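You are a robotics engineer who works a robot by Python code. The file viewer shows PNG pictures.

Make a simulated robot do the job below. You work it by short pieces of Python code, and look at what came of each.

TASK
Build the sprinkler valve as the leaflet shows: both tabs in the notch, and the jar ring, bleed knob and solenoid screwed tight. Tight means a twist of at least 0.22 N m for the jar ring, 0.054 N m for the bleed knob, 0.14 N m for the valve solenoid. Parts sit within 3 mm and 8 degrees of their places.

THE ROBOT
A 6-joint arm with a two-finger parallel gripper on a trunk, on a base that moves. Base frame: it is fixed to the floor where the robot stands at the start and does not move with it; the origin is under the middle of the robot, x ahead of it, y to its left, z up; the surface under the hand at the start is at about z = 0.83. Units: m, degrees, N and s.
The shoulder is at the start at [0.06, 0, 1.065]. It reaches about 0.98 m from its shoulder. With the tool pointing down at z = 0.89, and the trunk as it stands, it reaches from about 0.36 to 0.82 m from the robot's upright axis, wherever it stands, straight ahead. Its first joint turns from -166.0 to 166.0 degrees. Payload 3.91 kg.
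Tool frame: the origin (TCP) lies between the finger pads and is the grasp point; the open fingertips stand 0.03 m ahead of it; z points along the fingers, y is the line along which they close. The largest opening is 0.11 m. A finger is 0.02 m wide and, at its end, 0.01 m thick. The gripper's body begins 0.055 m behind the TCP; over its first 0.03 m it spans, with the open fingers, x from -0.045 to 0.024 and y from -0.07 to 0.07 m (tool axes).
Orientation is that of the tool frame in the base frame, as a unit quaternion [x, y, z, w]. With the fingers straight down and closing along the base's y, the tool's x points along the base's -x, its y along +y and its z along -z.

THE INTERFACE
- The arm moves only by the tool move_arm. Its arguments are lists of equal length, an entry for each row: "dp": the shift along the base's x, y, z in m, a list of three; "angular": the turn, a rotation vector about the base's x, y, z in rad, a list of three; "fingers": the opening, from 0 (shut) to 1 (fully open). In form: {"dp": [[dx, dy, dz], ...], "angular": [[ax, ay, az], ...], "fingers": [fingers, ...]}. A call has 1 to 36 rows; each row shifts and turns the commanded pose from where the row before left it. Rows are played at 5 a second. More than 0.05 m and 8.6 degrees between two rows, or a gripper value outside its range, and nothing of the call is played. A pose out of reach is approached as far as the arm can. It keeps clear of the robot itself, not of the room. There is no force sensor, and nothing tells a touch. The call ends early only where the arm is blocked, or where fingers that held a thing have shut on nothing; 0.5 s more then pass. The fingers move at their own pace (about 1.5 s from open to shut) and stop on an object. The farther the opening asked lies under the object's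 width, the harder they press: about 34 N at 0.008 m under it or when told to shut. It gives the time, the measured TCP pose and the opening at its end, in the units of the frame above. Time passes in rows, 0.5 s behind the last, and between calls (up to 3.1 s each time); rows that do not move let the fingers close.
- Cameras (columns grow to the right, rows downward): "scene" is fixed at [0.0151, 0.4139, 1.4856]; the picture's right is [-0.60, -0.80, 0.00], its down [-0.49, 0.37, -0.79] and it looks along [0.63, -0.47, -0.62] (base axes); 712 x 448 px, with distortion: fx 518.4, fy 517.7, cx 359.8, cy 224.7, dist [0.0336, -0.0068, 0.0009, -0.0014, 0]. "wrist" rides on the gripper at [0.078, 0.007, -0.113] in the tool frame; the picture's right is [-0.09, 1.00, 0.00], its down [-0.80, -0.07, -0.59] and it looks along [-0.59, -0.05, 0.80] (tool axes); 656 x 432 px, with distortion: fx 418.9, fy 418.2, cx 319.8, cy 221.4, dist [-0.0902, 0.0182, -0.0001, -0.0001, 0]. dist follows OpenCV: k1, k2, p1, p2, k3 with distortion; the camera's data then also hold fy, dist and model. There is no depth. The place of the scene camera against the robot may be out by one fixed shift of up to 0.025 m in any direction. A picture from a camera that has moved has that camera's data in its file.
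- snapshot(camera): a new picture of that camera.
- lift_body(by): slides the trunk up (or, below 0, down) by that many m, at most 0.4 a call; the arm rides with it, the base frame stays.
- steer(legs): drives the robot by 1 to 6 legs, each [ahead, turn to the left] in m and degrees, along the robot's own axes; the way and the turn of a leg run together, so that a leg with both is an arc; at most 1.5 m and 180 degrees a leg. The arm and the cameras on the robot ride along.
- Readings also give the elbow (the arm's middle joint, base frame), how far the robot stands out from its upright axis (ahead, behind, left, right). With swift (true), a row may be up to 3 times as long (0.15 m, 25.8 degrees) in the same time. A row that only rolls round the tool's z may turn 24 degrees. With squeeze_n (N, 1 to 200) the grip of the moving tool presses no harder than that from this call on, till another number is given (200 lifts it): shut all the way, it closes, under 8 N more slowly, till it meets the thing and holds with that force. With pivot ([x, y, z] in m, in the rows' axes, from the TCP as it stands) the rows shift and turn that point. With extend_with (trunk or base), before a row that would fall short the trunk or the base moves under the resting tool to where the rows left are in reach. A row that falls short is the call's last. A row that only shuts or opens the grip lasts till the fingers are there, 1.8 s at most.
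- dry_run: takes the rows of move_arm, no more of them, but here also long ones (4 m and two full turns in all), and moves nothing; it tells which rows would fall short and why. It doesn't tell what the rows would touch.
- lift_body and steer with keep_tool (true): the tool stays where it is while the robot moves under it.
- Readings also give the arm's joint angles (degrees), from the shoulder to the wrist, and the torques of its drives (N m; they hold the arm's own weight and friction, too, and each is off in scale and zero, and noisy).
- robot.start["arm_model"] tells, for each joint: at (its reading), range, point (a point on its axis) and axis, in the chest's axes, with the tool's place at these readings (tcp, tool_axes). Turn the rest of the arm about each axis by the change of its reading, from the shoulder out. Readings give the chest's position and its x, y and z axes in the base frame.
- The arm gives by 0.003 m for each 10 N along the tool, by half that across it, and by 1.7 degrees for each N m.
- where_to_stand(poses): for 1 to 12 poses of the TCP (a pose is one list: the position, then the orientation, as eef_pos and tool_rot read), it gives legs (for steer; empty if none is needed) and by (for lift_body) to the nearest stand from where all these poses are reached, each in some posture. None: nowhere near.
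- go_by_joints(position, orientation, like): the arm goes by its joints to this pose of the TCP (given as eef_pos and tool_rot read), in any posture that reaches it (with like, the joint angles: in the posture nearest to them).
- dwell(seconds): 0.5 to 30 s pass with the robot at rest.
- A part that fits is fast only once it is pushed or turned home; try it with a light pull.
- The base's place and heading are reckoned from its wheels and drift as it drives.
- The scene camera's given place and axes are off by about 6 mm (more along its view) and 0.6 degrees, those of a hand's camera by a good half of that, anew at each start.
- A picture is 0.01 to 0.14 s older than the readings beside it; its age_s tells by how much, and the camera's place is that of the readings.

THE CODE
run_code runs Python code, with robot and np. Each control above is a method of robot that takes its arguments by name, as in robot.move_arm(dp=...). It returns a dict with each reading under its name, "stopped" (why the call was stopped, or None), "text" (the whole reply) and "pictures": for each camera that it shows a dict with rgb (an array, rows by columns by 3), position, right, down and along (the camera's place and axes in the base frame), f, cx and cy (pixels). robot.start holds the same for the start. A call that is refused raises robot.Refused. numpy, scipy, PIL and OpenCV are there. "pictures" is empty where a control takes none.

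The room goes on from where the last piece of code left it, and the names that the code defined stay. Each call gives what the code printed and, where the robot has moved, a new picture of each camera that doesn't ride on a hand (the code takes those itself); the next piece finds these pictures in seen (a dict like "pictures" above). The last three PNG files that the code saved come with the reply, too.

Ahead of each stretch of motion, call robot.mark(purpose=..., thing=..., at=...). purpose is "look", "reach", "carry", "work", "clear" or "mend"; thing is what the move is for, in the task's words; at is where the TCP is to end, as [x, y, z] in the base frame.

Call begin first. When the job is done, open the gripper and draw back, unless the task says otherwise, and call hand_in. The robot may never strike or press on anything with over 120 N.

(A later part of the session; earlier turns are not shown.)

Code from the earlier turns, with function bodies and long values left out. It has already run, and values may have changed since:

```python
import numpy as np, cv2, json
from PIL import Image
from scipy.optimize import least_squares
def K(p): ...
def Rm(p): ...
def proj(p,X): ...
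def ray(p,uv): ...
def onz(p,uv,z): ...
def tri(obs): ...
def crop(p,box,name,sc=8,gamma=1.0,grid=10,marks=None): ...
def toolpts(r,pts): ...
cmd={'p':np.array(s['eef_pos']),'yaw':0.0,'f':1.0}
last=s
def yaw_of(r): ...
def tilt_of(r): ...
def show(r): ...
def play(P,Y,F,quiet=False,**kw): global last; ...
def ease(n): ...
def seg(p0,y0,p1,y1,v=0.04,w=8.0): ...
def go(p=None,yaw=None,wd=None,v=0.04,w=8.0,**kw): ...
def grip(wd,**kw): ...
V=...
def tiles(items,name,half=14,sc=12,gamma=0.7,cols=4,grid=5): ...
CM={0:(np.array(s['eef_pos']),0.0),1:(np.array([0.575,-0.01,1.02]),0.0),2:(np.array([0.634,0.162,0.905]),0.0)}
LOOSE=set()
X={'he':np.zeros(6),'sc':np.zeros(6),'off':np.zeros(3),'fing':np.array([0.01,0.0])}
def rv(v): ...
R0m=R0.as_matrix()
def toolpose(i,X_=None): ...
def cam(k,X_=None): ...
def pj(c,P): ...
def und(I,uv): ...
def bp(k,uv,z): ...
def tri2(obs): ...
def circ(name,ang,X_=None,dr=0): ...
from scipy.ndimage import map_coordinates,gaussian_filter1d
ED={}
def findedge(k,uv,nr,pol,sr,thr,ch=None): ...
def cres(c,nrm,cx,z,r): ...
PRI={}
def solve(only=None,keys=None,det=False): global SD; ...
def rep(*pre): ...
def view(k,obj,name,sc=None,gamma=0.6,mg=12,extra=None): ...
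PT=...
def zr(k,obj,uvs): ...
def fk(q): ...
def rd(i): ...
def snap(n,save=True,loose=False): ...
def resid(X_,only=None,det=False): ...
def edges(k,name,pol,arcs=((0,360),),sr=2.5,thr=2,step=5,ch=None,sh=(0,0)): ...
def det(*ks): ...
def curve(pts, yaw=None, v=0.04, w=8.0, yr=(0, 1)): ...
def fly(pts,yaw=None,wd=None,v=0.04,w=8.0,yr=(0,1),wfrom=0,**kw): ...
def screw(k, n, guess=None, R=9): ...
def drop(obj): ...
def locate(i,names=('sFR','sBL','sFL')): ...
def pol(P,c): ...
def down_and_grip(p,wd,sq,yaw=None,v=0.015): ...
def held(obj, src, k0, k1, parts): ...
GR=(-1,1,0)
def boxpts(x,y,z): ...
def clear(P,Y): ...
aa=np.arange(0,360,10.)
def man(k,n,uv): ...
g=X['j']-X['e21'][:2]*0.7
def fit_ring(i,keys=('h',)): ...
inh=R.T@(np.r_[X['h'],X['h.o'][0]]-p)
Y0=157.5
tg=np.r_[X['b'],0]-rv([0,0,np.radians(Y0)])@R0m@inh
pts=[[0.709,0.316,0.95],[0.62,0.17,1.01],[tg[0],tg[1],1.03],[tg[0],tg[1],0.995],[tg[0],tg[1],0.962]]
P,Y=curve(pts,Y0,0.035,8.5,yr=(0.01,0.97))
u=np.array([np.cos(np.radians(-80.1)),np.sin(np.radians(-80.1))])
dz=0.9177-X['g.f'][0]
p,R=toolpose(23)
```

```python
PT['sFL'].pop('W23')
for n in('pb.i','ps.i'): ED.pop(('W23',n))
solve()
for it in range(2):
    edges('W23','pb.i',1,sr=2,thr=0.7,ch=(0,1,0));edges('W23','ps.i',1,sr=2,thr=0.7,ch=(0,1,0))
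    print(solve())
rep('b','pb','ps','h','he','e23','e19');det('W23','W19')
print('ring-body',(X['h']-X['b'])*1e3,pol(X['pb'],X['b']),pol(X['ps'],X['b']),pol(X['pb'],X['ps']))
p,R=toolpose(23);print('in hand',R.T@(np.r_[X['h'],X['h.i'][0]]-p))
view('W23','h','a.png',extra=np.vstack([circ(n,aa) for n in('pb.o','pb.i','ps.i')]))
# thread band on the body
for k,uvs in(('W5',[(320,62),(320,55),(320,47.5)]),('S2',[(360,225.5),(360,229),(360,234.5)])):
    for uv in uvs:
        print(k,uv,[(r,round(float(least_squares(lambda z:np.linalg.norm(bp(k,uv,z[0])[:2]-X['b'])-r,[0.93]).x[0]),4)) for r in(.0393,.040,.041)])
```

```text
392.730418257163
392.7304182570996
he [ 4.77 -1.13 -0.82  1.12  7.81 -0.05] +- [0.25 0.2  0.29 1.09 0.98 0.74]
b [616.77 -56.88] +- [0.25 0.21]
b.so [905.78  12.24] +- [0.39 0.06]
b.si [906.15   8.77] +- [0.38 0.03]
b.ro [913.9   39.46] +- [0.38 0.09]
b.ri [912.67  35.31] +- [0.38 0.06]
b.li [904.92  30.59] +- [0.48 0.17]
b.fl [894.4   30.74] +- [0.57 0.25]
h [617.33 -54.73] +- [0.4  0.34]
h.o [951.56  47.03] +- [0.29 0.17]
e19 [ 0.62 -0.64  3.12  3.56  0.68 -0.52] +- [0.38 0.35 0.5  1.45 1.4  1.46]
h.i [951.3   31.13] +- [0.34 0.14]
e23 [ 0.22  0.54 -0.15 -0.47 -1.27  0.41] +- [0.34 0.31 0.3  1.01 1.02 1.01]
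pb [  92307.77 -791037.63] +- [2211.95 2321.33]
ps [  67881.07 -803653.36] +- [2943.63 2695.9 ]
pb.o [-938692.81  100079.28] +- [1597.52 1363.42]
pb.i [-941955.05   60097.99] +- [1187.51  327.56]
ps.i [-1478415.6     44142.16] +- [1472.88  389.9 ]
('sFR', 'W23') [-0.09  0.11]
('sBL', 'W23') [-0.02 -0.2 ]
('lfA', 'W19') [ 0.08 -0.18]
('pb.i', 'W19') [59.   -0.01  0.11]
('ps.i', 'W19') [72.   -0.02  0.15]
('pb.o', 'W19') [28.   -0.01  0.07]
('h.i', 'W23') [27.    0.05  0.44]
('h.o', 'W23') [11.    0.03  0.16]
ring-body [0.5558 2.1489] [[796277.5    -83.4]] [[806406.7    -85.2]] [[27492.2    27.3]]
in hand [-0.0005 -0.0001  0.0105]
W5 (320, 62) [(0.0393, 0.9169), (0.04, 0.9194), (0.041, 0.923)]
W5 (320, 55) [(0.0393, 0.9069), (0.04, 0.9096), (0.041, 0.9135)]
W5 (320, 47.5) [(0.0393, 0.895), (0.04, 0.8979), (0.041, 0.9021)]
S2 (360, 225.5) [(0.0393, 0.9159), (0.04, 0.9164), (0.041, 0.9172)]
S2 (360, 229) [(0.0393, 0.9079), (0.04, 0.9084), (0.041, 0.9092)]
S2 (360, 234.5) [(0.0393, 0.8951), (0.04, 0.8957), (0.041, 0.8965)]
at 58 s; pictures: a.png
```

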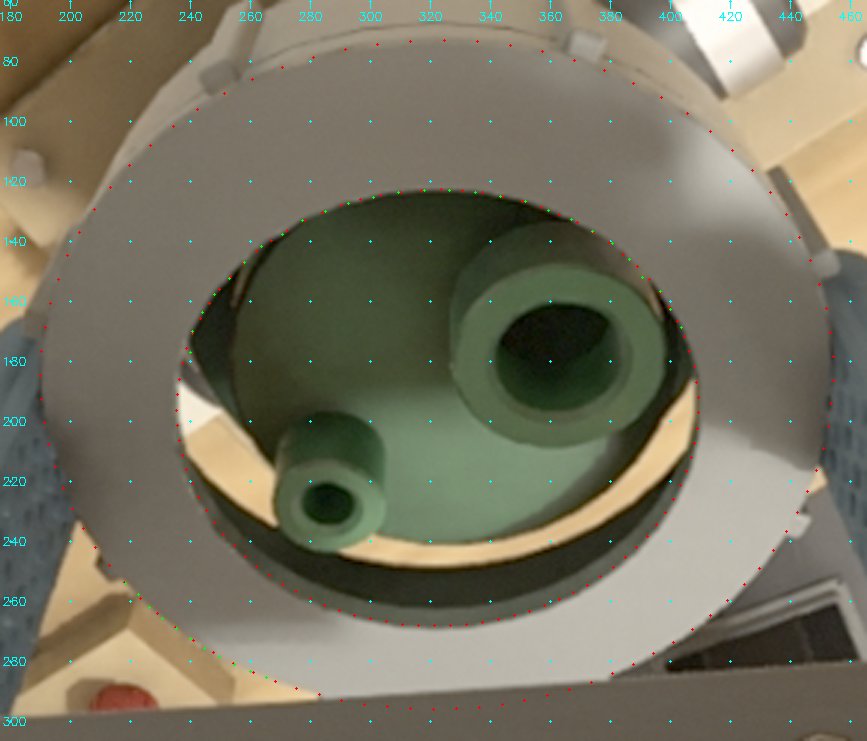

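```python
X['pb']=X['b']+0.0148*u;X['ps']=X['b']-0.0201*u
X['pb.o']=X['gb.o']+[dz,0];X['pb.i']=X['gb.i']+[dz,0];X['ps.i']=X['gs.i']+[dz,0]
for n in('pb.o','pb.i','ps.i'): PRI[n]=(X[n].copy(),np.array([.003,.001]))
for it in range(2):
    edges('W23','pb.i',1,sr=2.5,thr=0.7,ch=(0,1,0));edges('W23','ps.i',1,sr=2.5,thr=0.7,ch=(0,1,0));solve(keys=['pb','ps','pb.i','pb.o','ps.i','e19','e23'])
rep('pb','ps');print(pol(X['pb'],X['b']),pol(X['ps'],X['b']),pol(X['pb'],X['ps']))
B=X['b'].copy()
play([np.r_[B,z] for z in(0.960,0.955,0.949,0.944,0.940)],[Y0]*5,[0]*5)
def est(r=None):
    r=r or last;pf,Rf=fk(r['joint angles']);p=0.45*np.array(r['eef_pos'])+0.55*(pf+[0,.0002,1.0647+round(r['chest position'][2]-1.0636,3)])-X['off']
    print('   est',p,'err mm',np.round((p-cmd['p'])*1e3,1));return p
est();snap(24,loose=True)
crop(V['S24'],(325,175,400,245),'c.png',11,0.5)
```

```text
pb [619.48 -71.67] +- [0.15 0.08]
ps [613.45 -37.33] +- [0.15 0.11]
pb.o [950.55  12.34] +- [0.34 0.18]
pb.i [950.16   7.41] +- [0.25 0.03]
ps.i [950.12   3.45] +- [0.23 0.03]
[[ 15.  -79.6]] [[19.8 99.6]] [[ 34.9 -80. ]]
t 58.9 pos [0.6159, -0.0548, 0.9459] err mm [-0.9  2.1  5.9] yaw 157.51 (cmd 157.50) tilt [0.13 0.09] w 0.0916 stopped None
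   q [5.8, 34.9, 0.0, 97.4, 0.0, 47.6, -163.4] tau [-0.65, -13.77, 0.3, -4.73, 0.17, -0.15, 0.03]
   est [ 0.6167 -0.0556  0.9454] err mm [-0.1  1.3  5.4]
view 24 pose-cmd mm [-0.3  1.   4.4] deg [ 0.04 -0.12  0.05] chest z 1.066
at 59 s; pictures: scene, w.png, c.png
```

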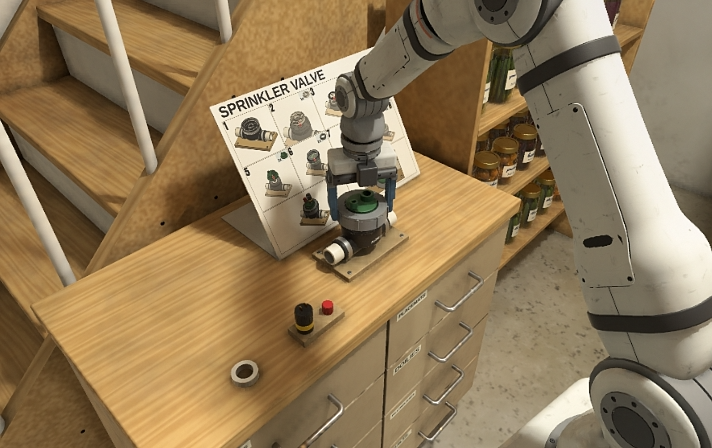

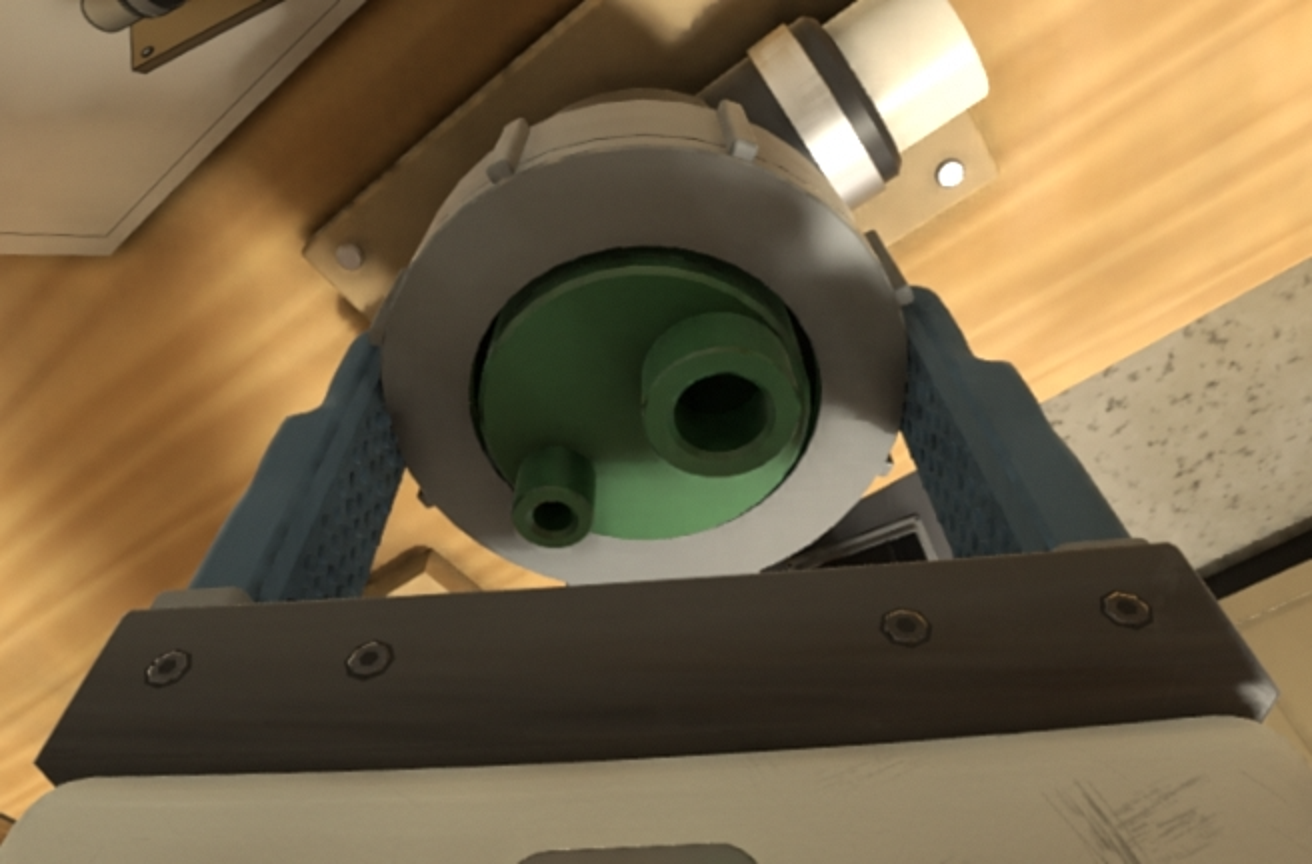

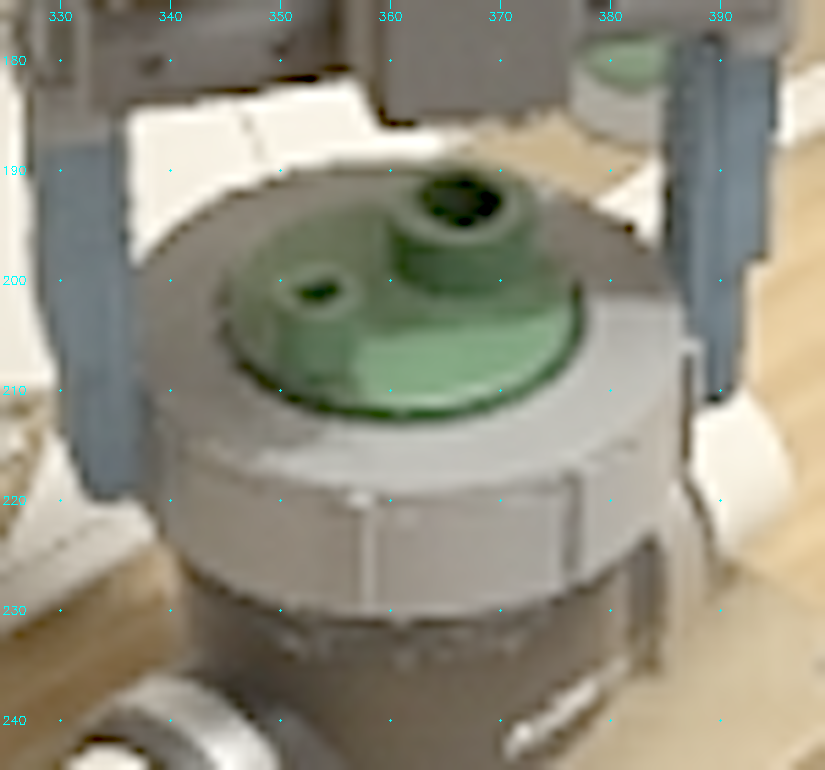

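```python
def est(r=None):
    r=r or last;pf,Rf=fk(r['joint angles']);p=0.45*np.array(r['eef_pos'])+0.55*(pf+[0,.0002,1.0647])-X['off']
    print('   est',p,'err mm',np.round((p-cmd['p'])*1e3,1),'chest',r['chest position']);return p
def roll(dy,w=16,**kw):
    n=int(np.ceil(abs(dy)/w))+1;v=np.ones(n);v[0]=v[-1]=0.5;e=np.cumsum(v)/v.sum()
    return play([cmd['p']]*n,cmd['yaw']+dy*e,[cmd['f']]*n,**kw)
def vis(i,pr=True):
    # hand pose from the two ports and the board's screws
    k='W%d'%i
    for it in range(3):
        for n in('pb.i','ps.i'):
            if pj(cam(k),circ(n,aa))[:,1].max()<280: edges(k,n,1,sr=4 if it==0 else 2,thr=0.7,ch=(0,1,0))
        solve(keys=['e%d'%i])
    p,R=toolpose(i)
    if pr: print('   vis',p,'err mm',np.round((p-CM[i][0])*1e3,1))
    return p
robot.mark(purpose="work",thing="jar ring",at=[B[0],B[1],0.932])
vis(24)
roll(-135)
est();snap(25,loose=True);vis(25)
crop(V['S25'],(325,175,400,245),'c.png',11,0.5)
```

```text
vis [ 0.6165 -0.057   0.9444] err mm [-0.3 -0.1  4.4]
t 61.3 pos [0.6169, -0.0567, 0.9442] err mm [0.1 0.2 4.2] yaw 22.84 (cmd 22.50) tilt [-0.09 -0.14] w 0.0916 stopped None
   q [5.8, 35.1, 0.0, 97.1, -0.2, 47.9, -28.4] tau [-0.79, -15.32, 0.43, -5.38, -0.04, 0.05, 0.0]
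   est [ 0.6175 -0.0568  0.9433] err mm [0.7 0.1 3.3] chest [-0.0001, 0.0007, 1.0658]
view 25 pose-cmd mm [0.4 0.1 3.5] deg [-0.13  0.1   0.29] chest z 1.0658
   vis [ 0.6171 -0.0569  0.9429] err mm [0.3 0.  2.9]
at 61 s; pictures: scene, w.png, c.png
```

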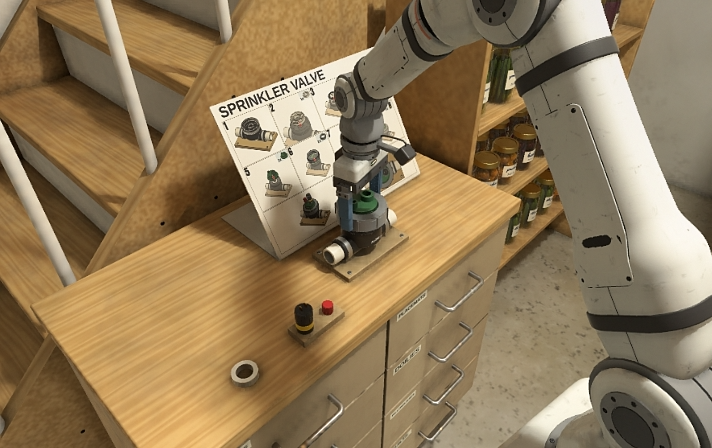

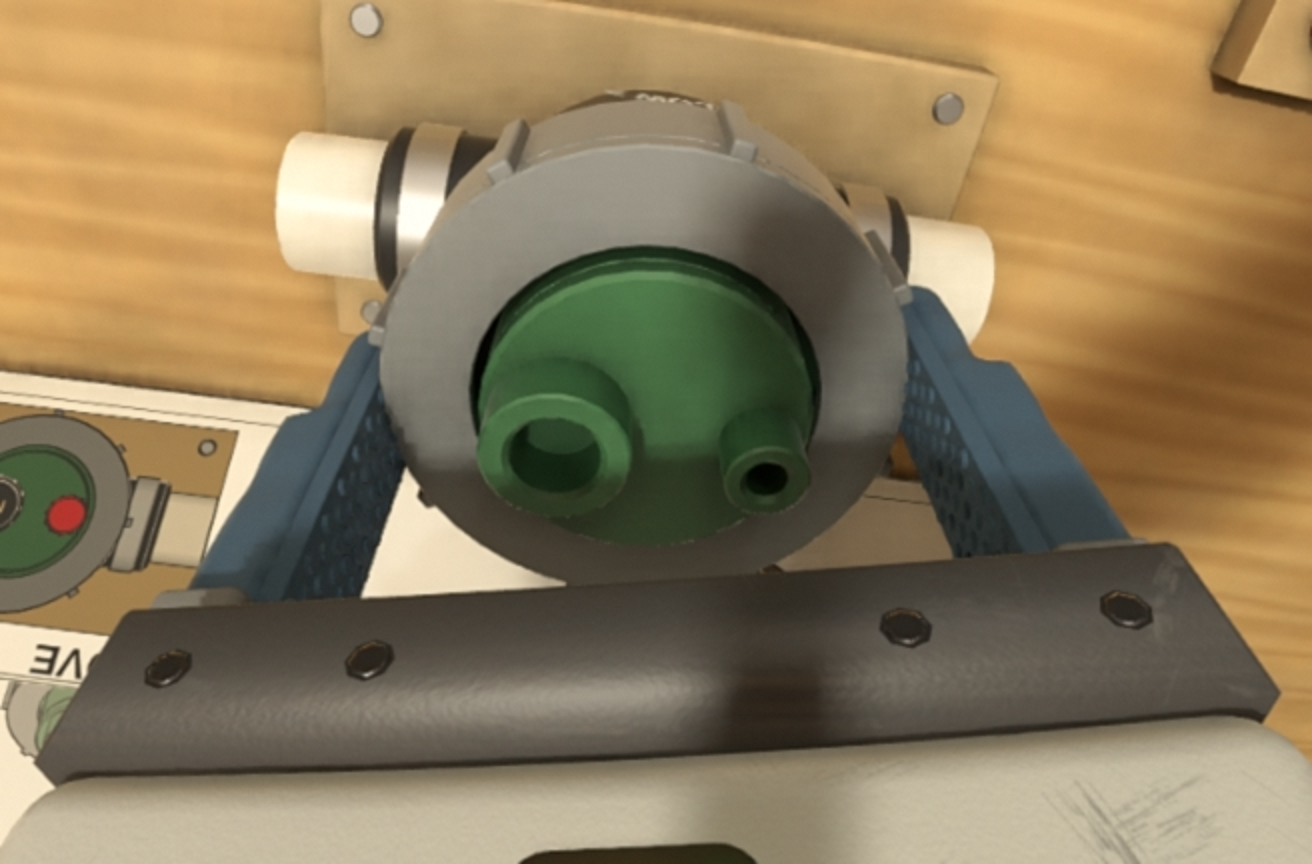

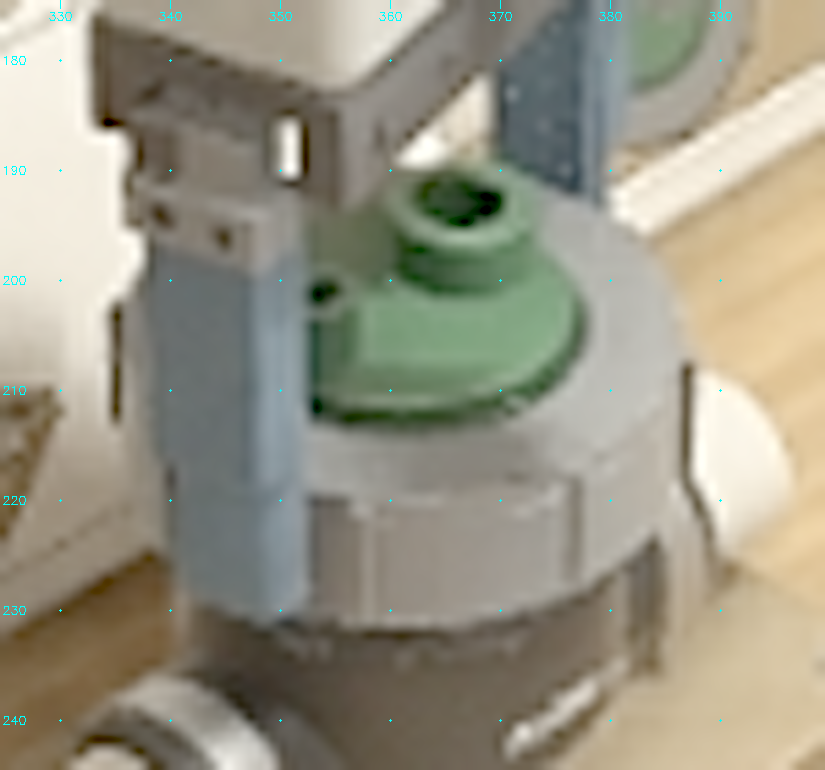

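```python
roll(-180,w=20)
est();snap(26,loose=True);vis(26)
crop(V['S26'],(325,175,400,245),'c.png',11,0.5)
```

```text
t 63.6 pos [0.6165, -0.0571, 0.9423] err mm [-0.3 -0.2  2.3] yaw -157.40 (cmd -157.50) tilt [0.09 0.13] w 0.0916 stopped None
   q [5.9, 35.1, 0.0, 97.5, 0.2, 47.3, 151.4] tau [-0.66, -17.47, 0.62, -5.85, 0.06, -0.28, 0.05]
   est [ 0.6169 -0.0569  0.9413] err mm [0.1 0.  1.3] chest [0.0005, -0.0004, 1.0646]
view 26 pose-cmd mm [ 0.1 -0.   1.2] deg [ 0.14 -0.11  0.08] chest z 1.0646
   vis [ 0.6166 -0.0572  0.941 ] err mm [-0.1 -0.3  1. ]
at 64 s; pictures: scene, w.png, c.png
```

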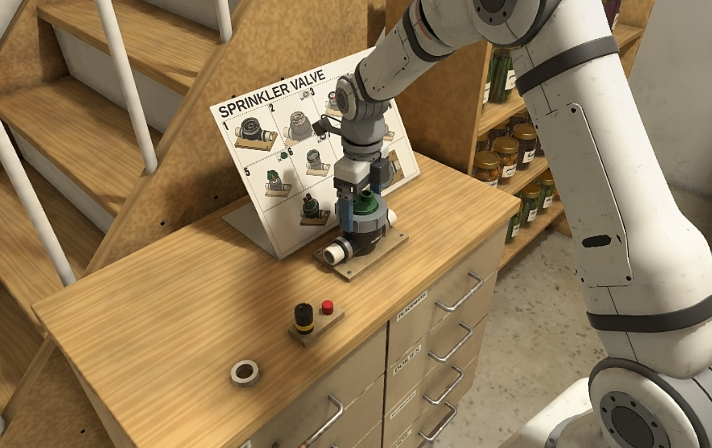

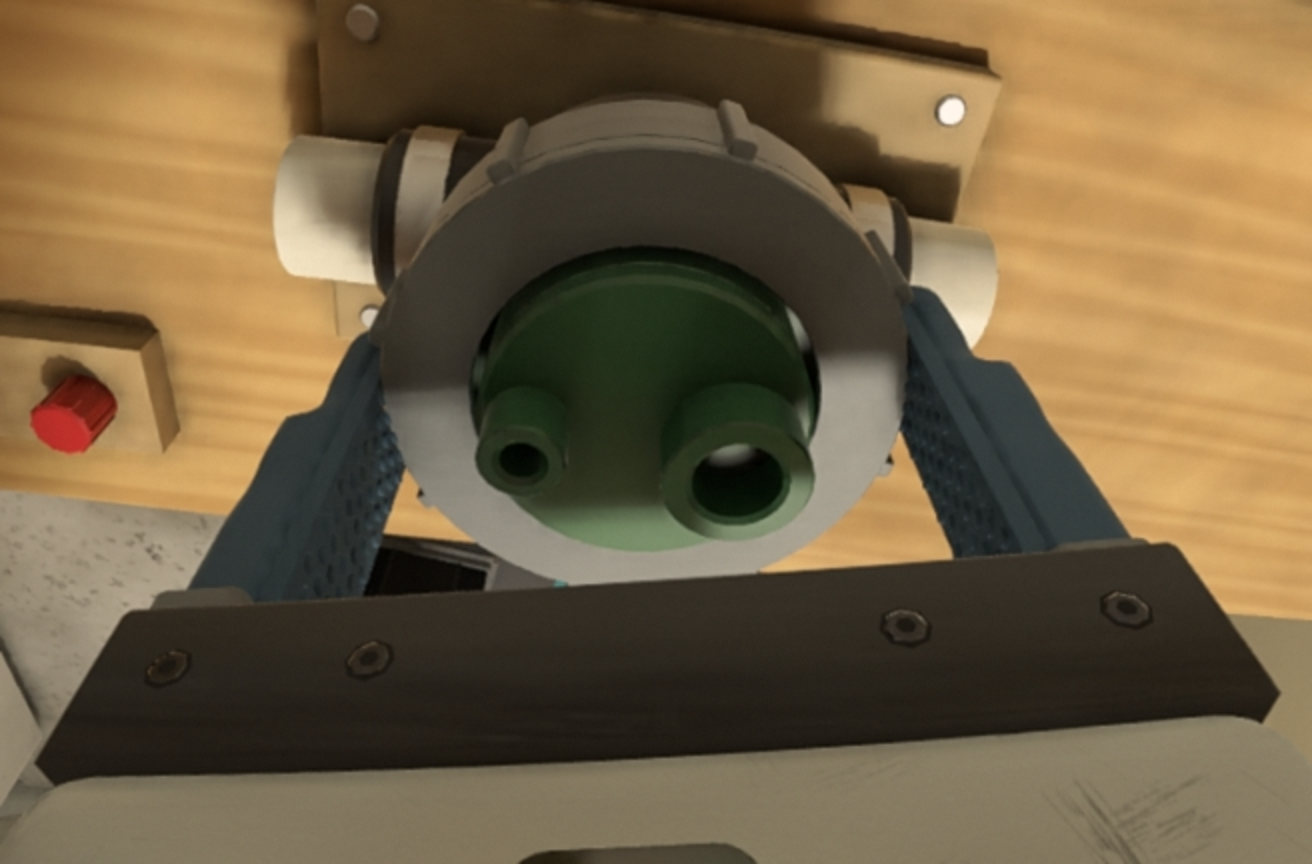

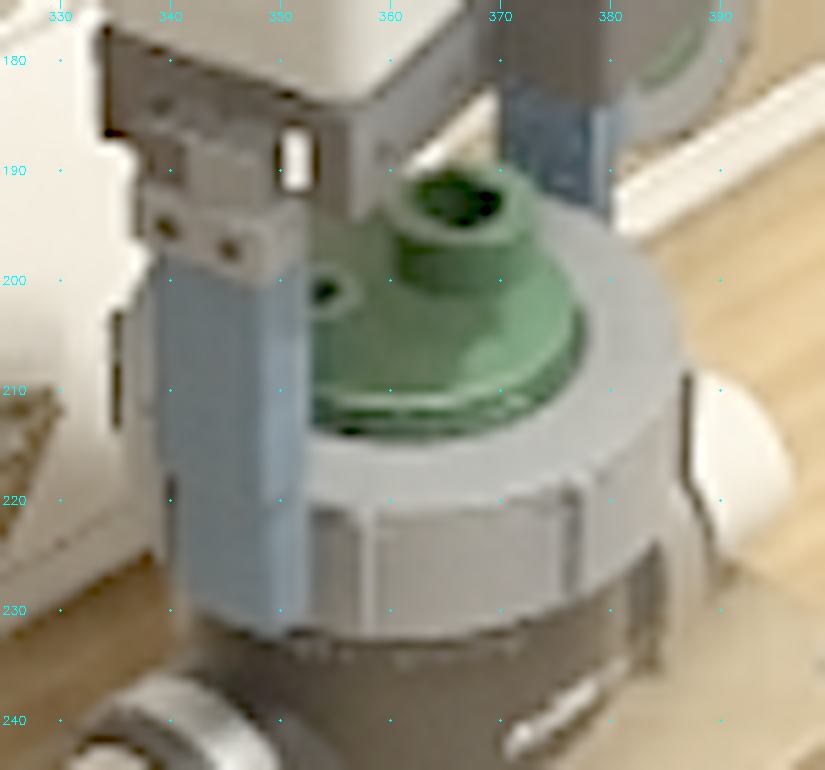

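```python
def rows(dy,w):
    n=int(np.ceil(abs(dy)/w))+1;v=np.ones(n);v[0]=v[-1]=0.5;return np.cumsum(v)/v.sum()
def rewind(to,wd,sq,p=None):
    p=cmd['p'].copy() if p is None else np.array(p);y=cmd['yaw'];e=rows(to-y,23)
    P=[cmd['p']]+[p]*(len(e)+1);Y=[y]+list(y+(to-y)*e)+[to];F=[wd/.11]*(len(e)+1)+[0]
    if np.any(p!=cmd['p']): P.insert(1,p);Y.insert(1,y+min(4,(to-y)*e[0]/2));F.insert(1,wd/.11)
    return play(P,Y,F,squeeze_n=sq)
def screwturn(dy,pitch,w=20,extra=0.0,**kw):
    e=rows(dy,w);P=cmd['p']+np.outer(e,[0,0,dy/360*pitch+extra]);Y=cmd['yaw']+dy*e
    try: return play(P,Y,[cmd['f']]*len(e),**kw)
    except robot.Refused as ex:
        print('refused:',ex);return play(P,Y,[cmd['f']]*len(e),swift=True,**kw)
rewind(157.5,0.11,7)
snap(27,loose=True,save=False)
screwturn(-315,0.004)
est();snap(28,loose=True);vis(28)
crop(V['S28'],(325,175,400,245),'c.png',11,0.5)
Image.fromarray(np.hstack([V[k]['rgb'][20:300,170:480] for k in('W27','W28')])).resize((1240,560),Image.BICUBIC).save('a.png')
```

```text
t 69.3 pos [0.6162, -0.0579, 0.9404] err mm [-0.6 -1.   0.4] yaw 157.74 (cmd 157.50) tilt [-0.13 -0.09] w 0.092 stopped None
   q [5.8, 35.4, 0.0, 97.3, -0.1, 47.4, -163.6] tau [-0.97, -18.96, 0.29, -6.7, -0.07, -0.08, 0.15]
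view 27 pose-cmd mm [ 0.2 -0.3 -0.3] deg [-0.08  0.12  0.3 ] chest z 1.0646
t 73.1 pos [0.6179, -0.0564, 0.9378] err mm [1.1 0.5 1.3] yaw -157.63 (cmd -157.50) tilt [ 0.13 -0.09] w 0.092 stopped None
   q [5.8, 35.6, 0.0, 97.5, -0.1, 46.8, 151.9] tau [-0.85, -18.43, 0.69, -6.61, 0.06, -0.06, 0.01]
   est [ 0.6179 -0.0565  0.9366] err mm [1.1 0.4 0.1] chest [0.0006, -0.0004, 1.0646]
view 28 pose-cmd mm [1.  0.1 0.2] deg [-0.09 -0.12 -0.13] chest z 1.0646
   vis [ 0.6174 -0.0569  0.9359] err mm [ 0.6 -0.  -0.6]
at 73 s; pictures: scene, w.png, c.png, a.png
```

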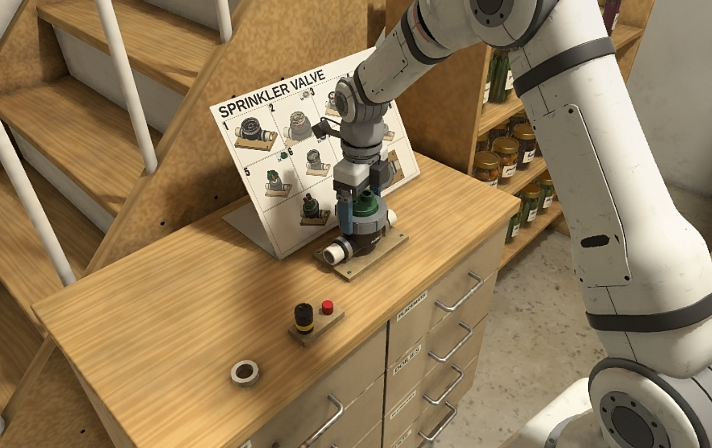

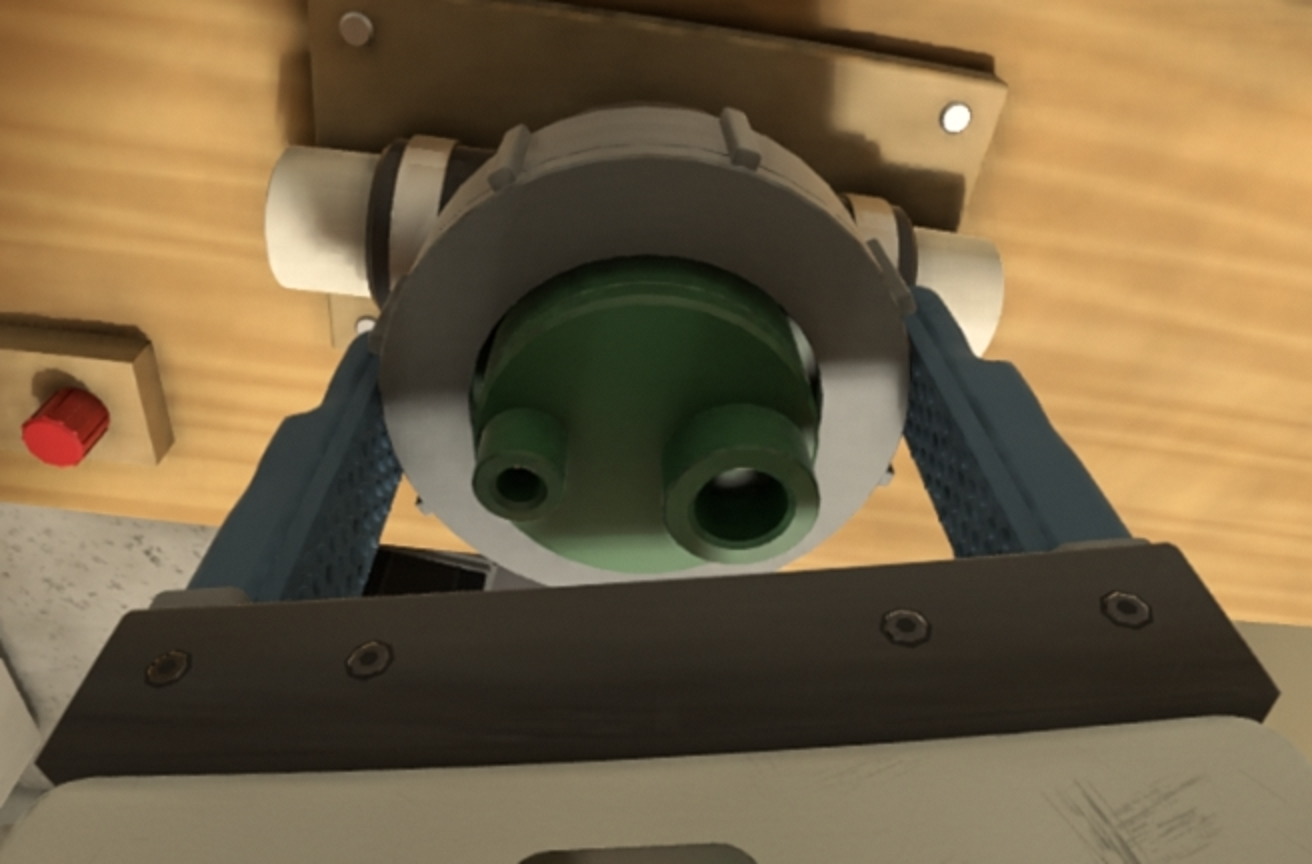

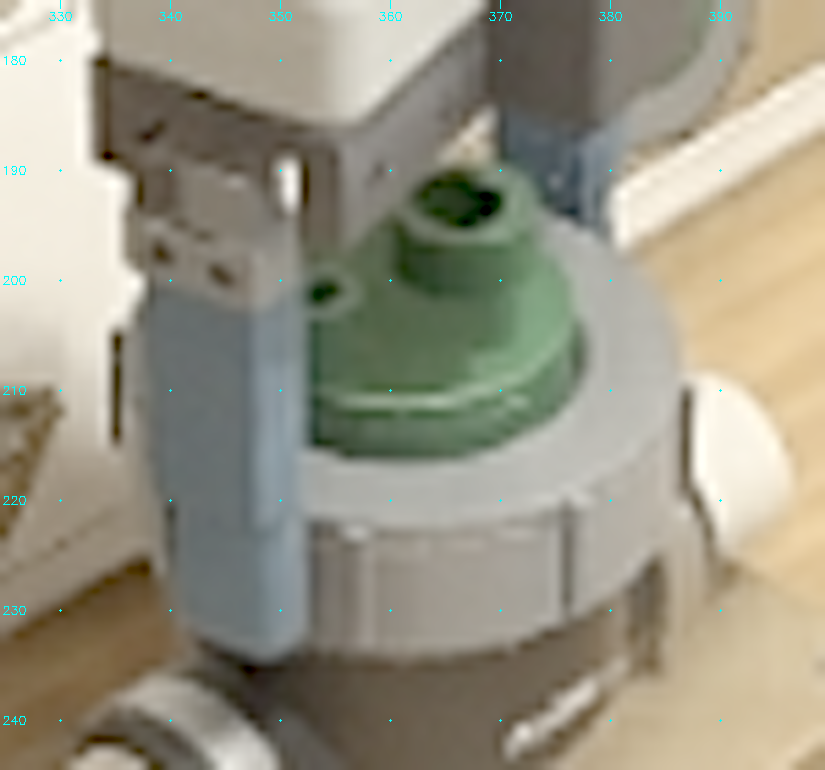

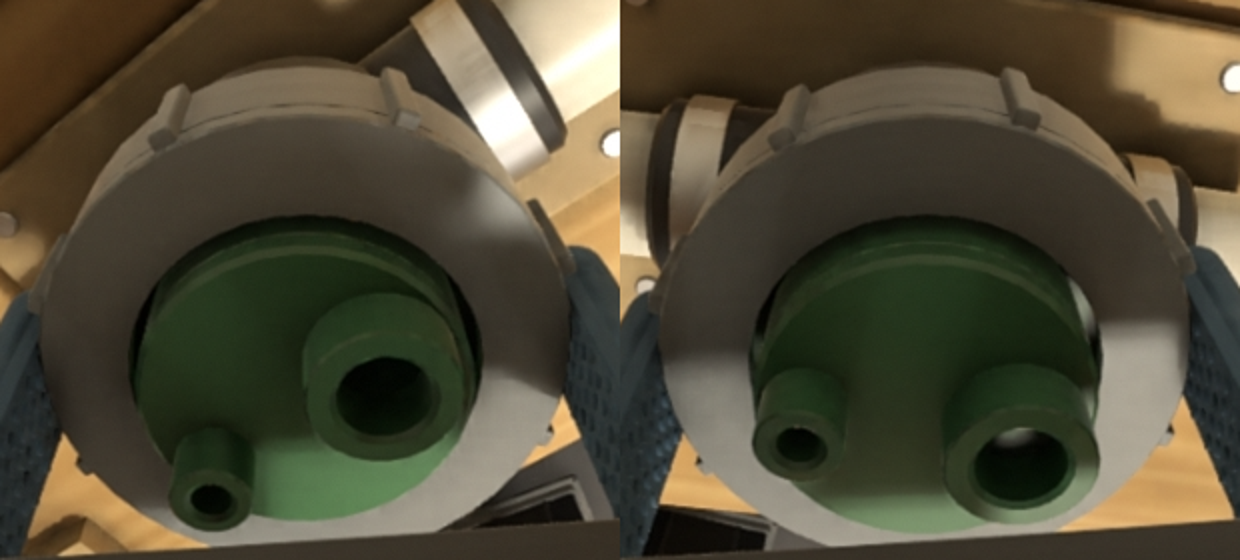

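```python
def lag(r=None):
    r=r or last;return (yaw_of(r)-cmd['yaw']+180)%360-180
rewind(157.5,0.11,7)
snap(29,loose=True,save=False);n=29;ks=['W29']
for d in(-135,-90,-90):
    screwturn(d,0.004);n+=1;snap(n,loose=True,save=False);ks.append('W%d'%n)
    if last['joint torques'][6]>0.17 or lag()>0.7 or last['stopped']: break
vis(n)
crop(V['S%d'%n],(325,175,400,245),'c.png',11,0.5)
def strip(ks,name='a.png',box=(170,20,480,300)):
    ims=[V[k]['rgb'][box[1]:box[3],box[0]:box[2]] for k in ks]
    if len(ims)%2: ims.append(0*ims[0])
    a=np.vstack([np.hstack(ims[i:i+2]) for i in range(0,len(ims),2)]);f=1240/a.shape[1]
    Image.fromarray((255*(a/255)**0.7).astype(np.uint8)).resize((1240,int(a.shape[0]*f)),Image.BICUBIC).save(name)
strip(ks)
```

```text
t 78.8 pos [0.618, -0.0568, 0.9381] err mm [1.2 0.1 1.6] yaw 157.52 (cmd 157.50) tilt [0.07 0.34] w 0.092 stopped None
   q [6.0, 35.6, 0.0, 97.5, 0.4, 47.0, -163.8] tau [0.42, -19.45, 0.54, -7.07, -0.47, 0.16, 0.05]
view 29 pose-cmd mm [ 0.4 -0.1  0.1] deg [ 0.32 -0.    0.02] chest z 1.0645
t 80.8 pos [0.6159, -0.0572, 0.936] err mm [-0.9 -0.3  1. ] yaw 22.60 (cmd 22.50) tilt [0.11 0.02] w 0.092 stopped None
   q [5.8, 35.6, 0.0, 97.7, -0.1, 46.5, -28.4] tau [-0.87, -18.63, 0.58, -6.91, 0.13, 0.12, 0.01]
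view 30 pose-cmd mm [-0.3  0.2  0.4] deg [-0.03 -0.16  0.13] chest z 1.0646
t 82.3 pos [0.6155, -0.0573, 0.9356] err mm [-1.3 -0.4  1.6] yaw -67.41 (cmd -67.50) tilt [-0.13 -0.19] w 0.092 stopped None
   q [5.8, 35.8, 0.0, 97.6, -0.1, 46.7, 61.7] tau [-0.72, -18.46, 0.56, -6.67, -0.1, -0.04, 0.07]
view 31 pose-cmd mm [-0.3 -0.   0.2] deg [-0.13  0.11  0.08] chest z 1.0646
t 83.8 pos [0.6175, -0.0565, 0.9348] err mm [0.7 0.4 1.8] yaw -157.40 (cmd -157.50) tilt [-0.04  0.22] w 0.092 stopped None
   q [5.9, 35.9, 0.0, 97.6, 0.1, 46.6, 151.5] tau [-0.84, -19.08, 0.35, -6.56, 0.18, 0.04, 0.02]
view 32 pose-cmd mm [ 0.4 -0.1  0.4] deg [0.15 0.06 0.06] chest z 1.0646
   vis [ 0.6173 -0.057   0.9328] err mm [ 0.5 -0.1 -0.2]
at 84 s; pictures: scene, c.png, a.png
```

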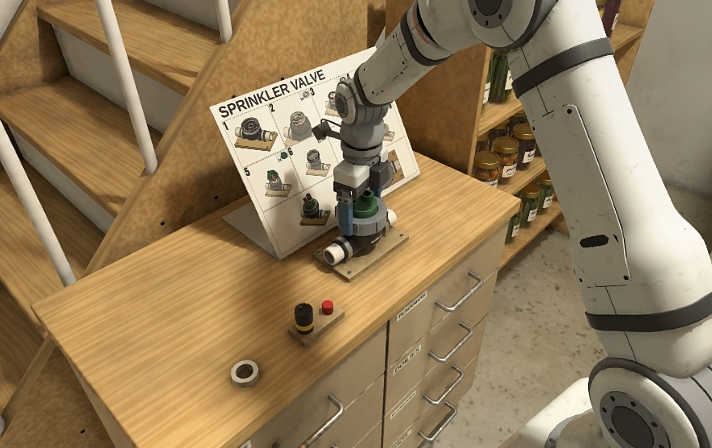

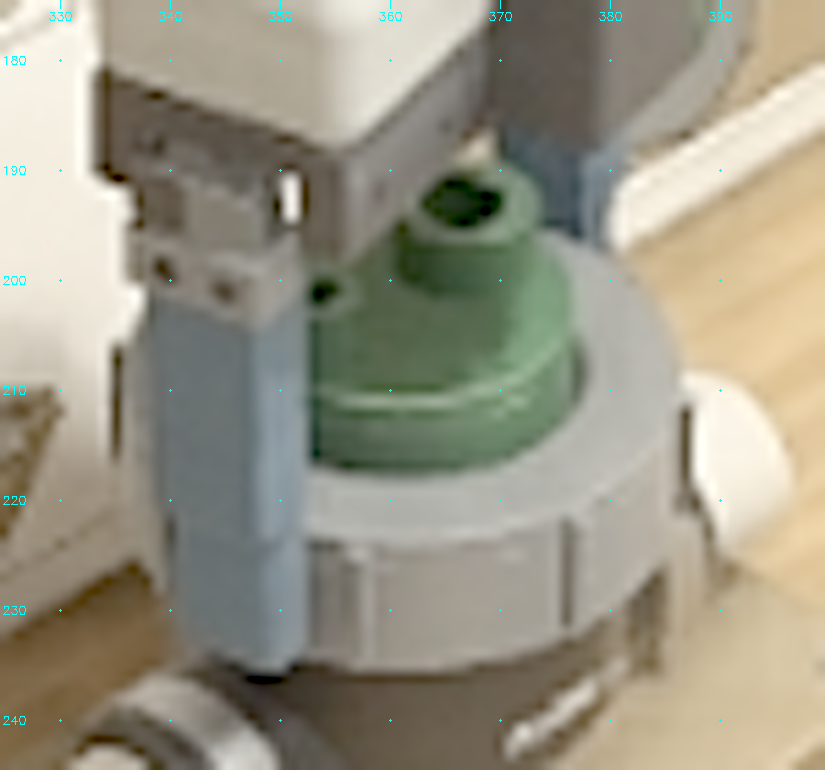

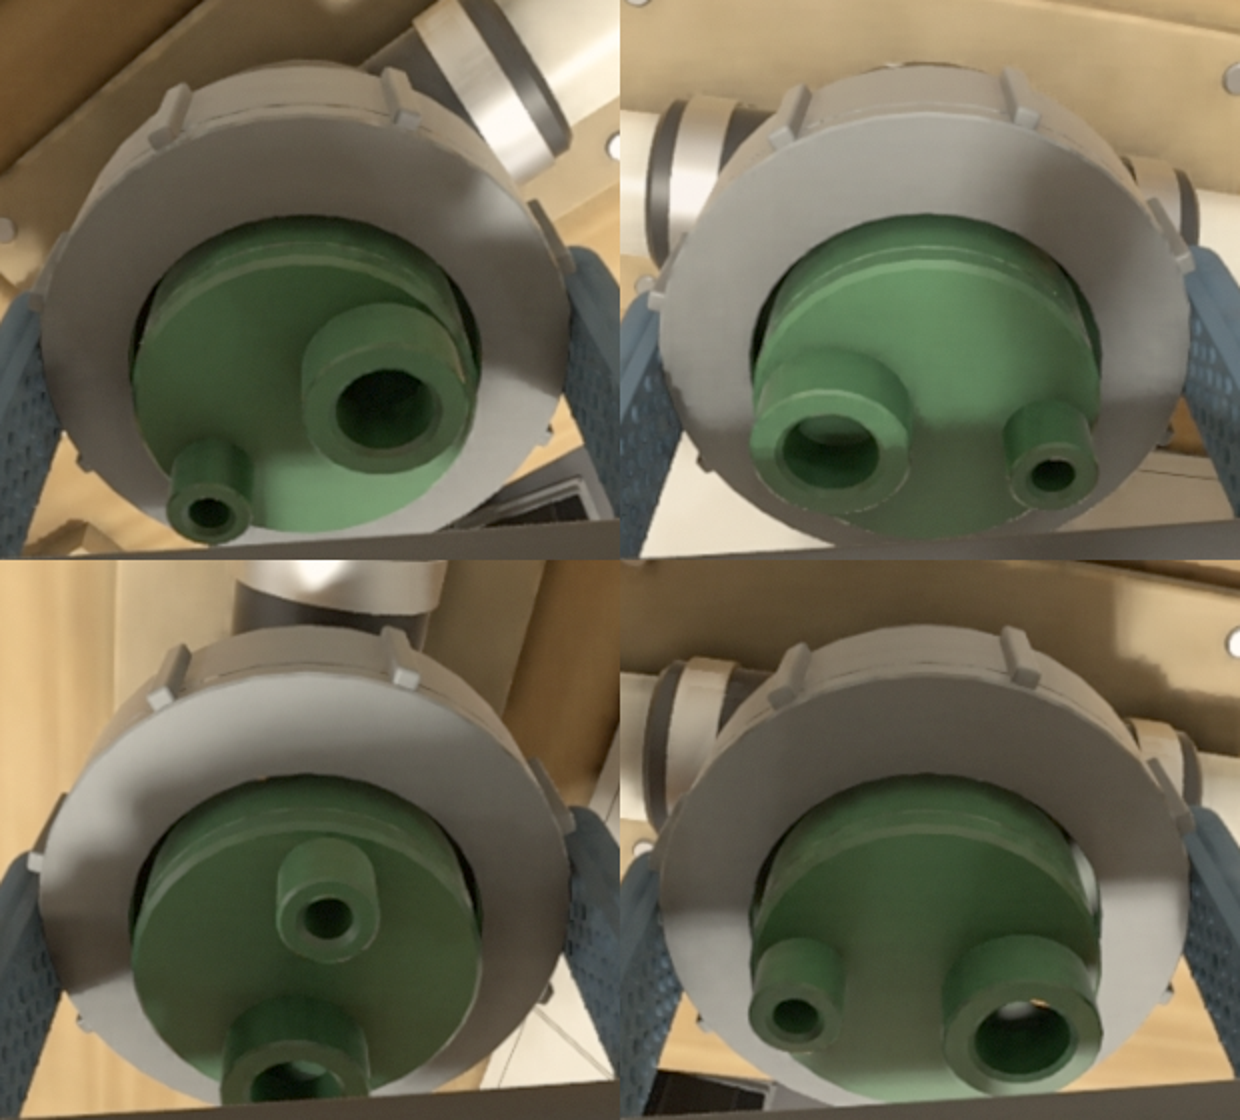

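```python
def ribshift(ka,kb):
    # turn of the ring against the hand between two wrist pictures, from its near ribs (degrees)
    def prof(k):
        i=int(k[1:]);p,R=toolpose(i);a=np.radians(np.arange(-60,60,0.25));g=np.log(V[k]['rgb'].astype(float).mean(2)+10);o=[]
        for r,z in((.0485,.009),(.0495,.009),(.0485,.015),(.0485,.021),(.0485,.027)):
            uv=pj(cam(k),p+np.c_[r*np.cos(a),r*np.sin(a),0*a+z]@R.T);o.append(abs(gaussian_filter1d(map_coordinates(g,[uv[:,1],uv[:,0]],order=1),2,order=1)))
        o=gaussian_filter1d(np.mean(o,0),6);return o-o.mean()
    a,b=prof(ka),prof(kb);sh=np.arange(-40,141);c=[(a*np.roll(b,s_)).sum() for s_ in sh];return sh[int(np.argmax(c))]*0.25
print([ribshift('W29',k) for k in('W30','W31','W32')])
rewind(112.5,0.11,7)
snap(33,loose=True,save=False);n=33;ks=['W33']
for d in(-90,-25,-20,-20,-20):
    screwturn(d,0.004);n+=1;snap(n,loose=True,save=False);ks.append('W%d'%n);sl=ribshift('W33',ks[-1]);print('   slip',sl)
    if last['joint torques'][6]>0.17 or lag()>0.7 or last['stopped'] or abs(sl)>2.5: break
vis(n)
crop(V['S%d'%n],(325,175,400,245),'c.png',11,0.5)
strip(ks[:1]+ks[-3:])
```

```text
[np.float64(-1.25), np.float64(-0.5), np.float64(-0.25)]
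t 88.9 pos [0.6172, -0.0565, 0.935] err mm [0.4 0.4 2. ] yaw 112.68 (cmd 112.50) tilt [-0.1   0.06] w 0.092 stopped None
   q [5.9, 35.8, 0.0, 97.7, 0.1, 46.5, -118.7] tau [-0.85, -18.52, 0.52, -6.06, -0.04, 0.36, 0.1]
view 33 pose-cmd mm [0.1 0.1 0.7] deg [0.07 0.04 0.2 ] chest z 1.0645
t 90.5 pos [0.6161, -0.0562, 0.9338] err mm [-0.7  0.7  1.8] yaw 22.49 (cmd 22.50) tilt [0. 0.] w 0.092 stopped None
   q [5.9, 35.9, 0.0, 97.7, 0.0, 46.3, -28.4] tau [-0.91, -18.67, 0.62, -6.9, -0.02, 0.02, 0.07]
view 34 pose-cmd mm [-0.1  0.1  0.7] deg [-0.   -0.05 -0.01] chest z 1.0646
   slip 2.0
t 91.6 pos [0.6161, -0.0563, 0.9335] err mm [-0.7  0.6  1.8] yaw -2.41 (cmd -2.50) tilt [ 0.11 -0.  ] w 0.092 stopped None
   q [5.9, 35.9, 0.0, 97.7, 0.0, 46.3, -3.5] tau [-0.74, -18.42, 0.62, -6.5, -0.02, 0.0, 0.26]
view 35 pose-cmd mm [ 0.  -0.   0.6] deg [-0.01 -0.11  0.09] chest z 1.0646
   slip 35.0
   vis [ 0.6163 -0.0571  0.932 ] err mm [-0.4 -0.2  0.3]
at 92 s; pictures: scene, c.png, a.png
```

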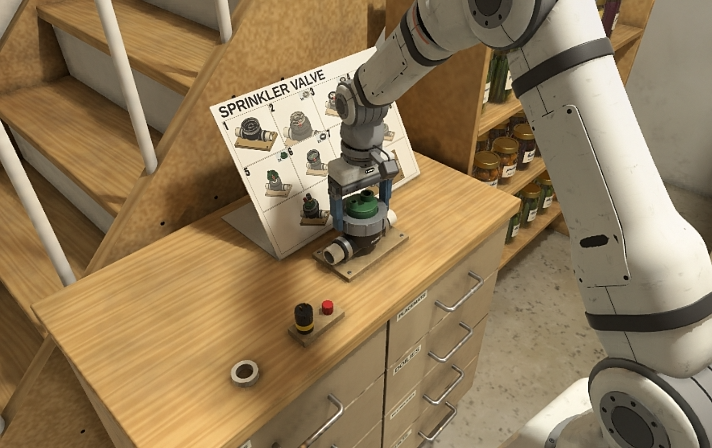

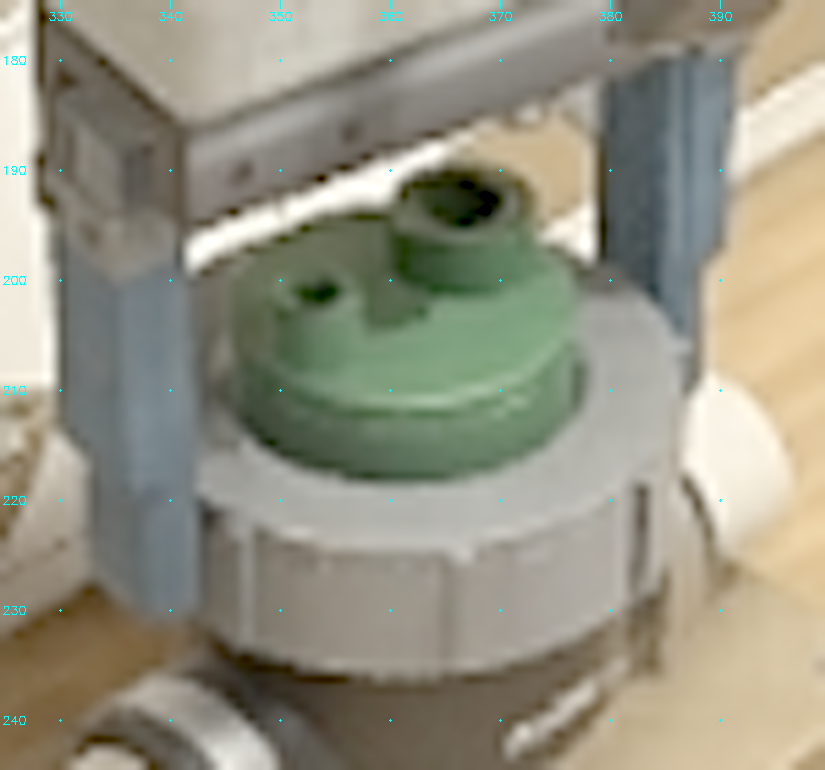

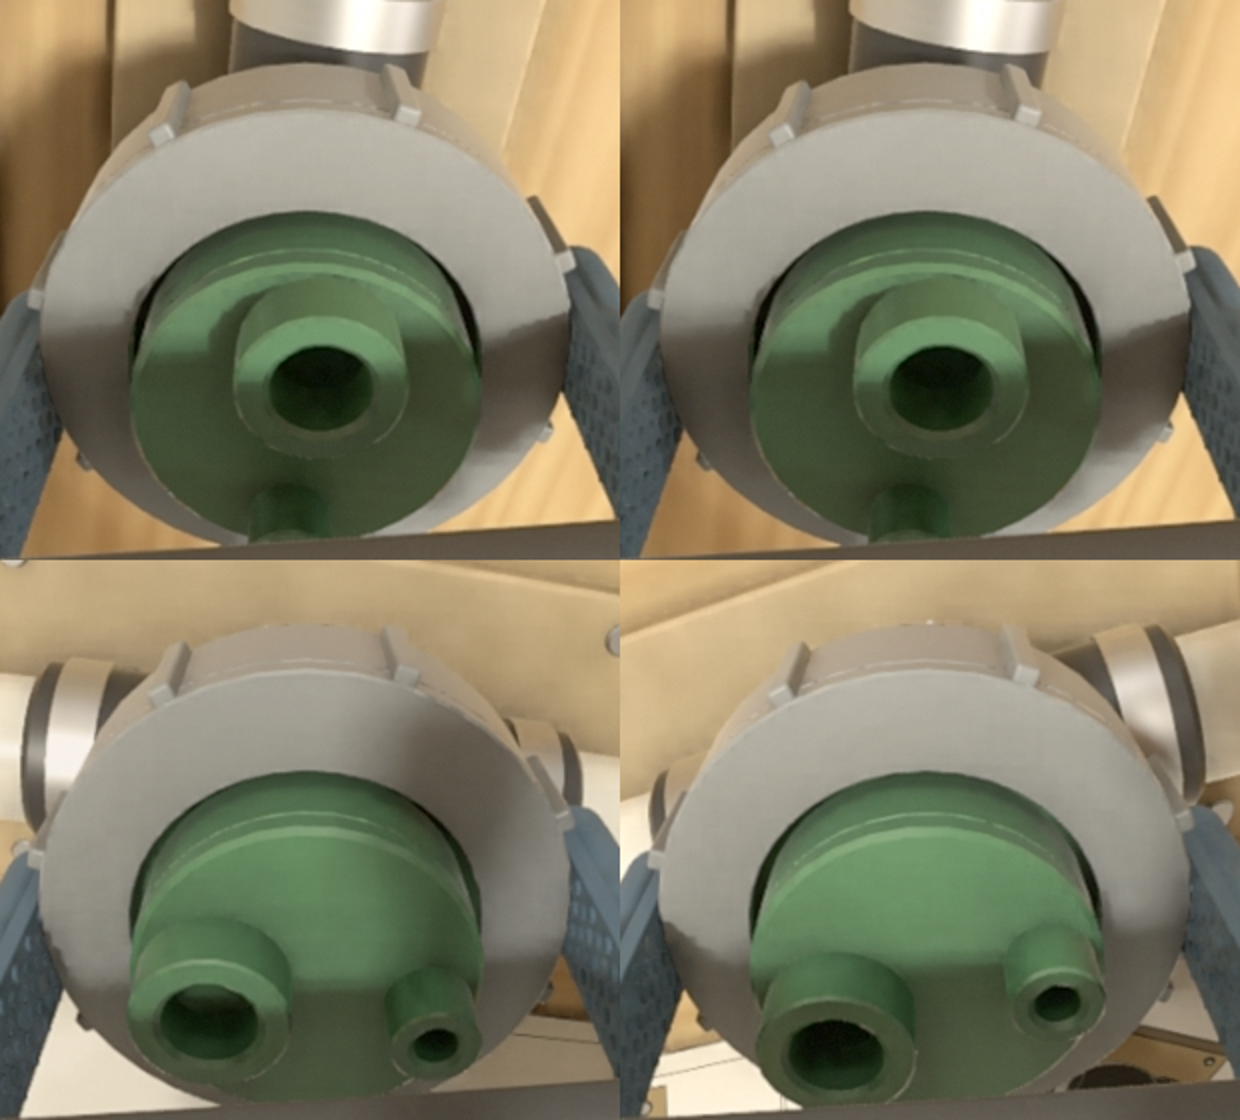

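```python
screwturn(-10,0.004,w=5);snap(36,loose=True,save=False)
strip(['W35','W36'])
```

```text
t 92.4 pos [0.6162, -0.0563, 0.9334] err mm [-0.6  0.6  1.8] yaw -11.71 (cmd -12.50) tilt [ 0.11 -0.01] w 0.092 stopped None
   q [5.8, 36.0, 0.0, 97.7, -0.1, 46.3, 5.9] tau [-0.66, -18.35, 0.74, -6.99, 0.26, 0.01, 0.42]
view 36 pose-cmd mm [-0.1  0.2  0.4] deg [-0.04 -0.06  0.83] chest z 1.0646
at 92 s; pictures: scene, a.png
```

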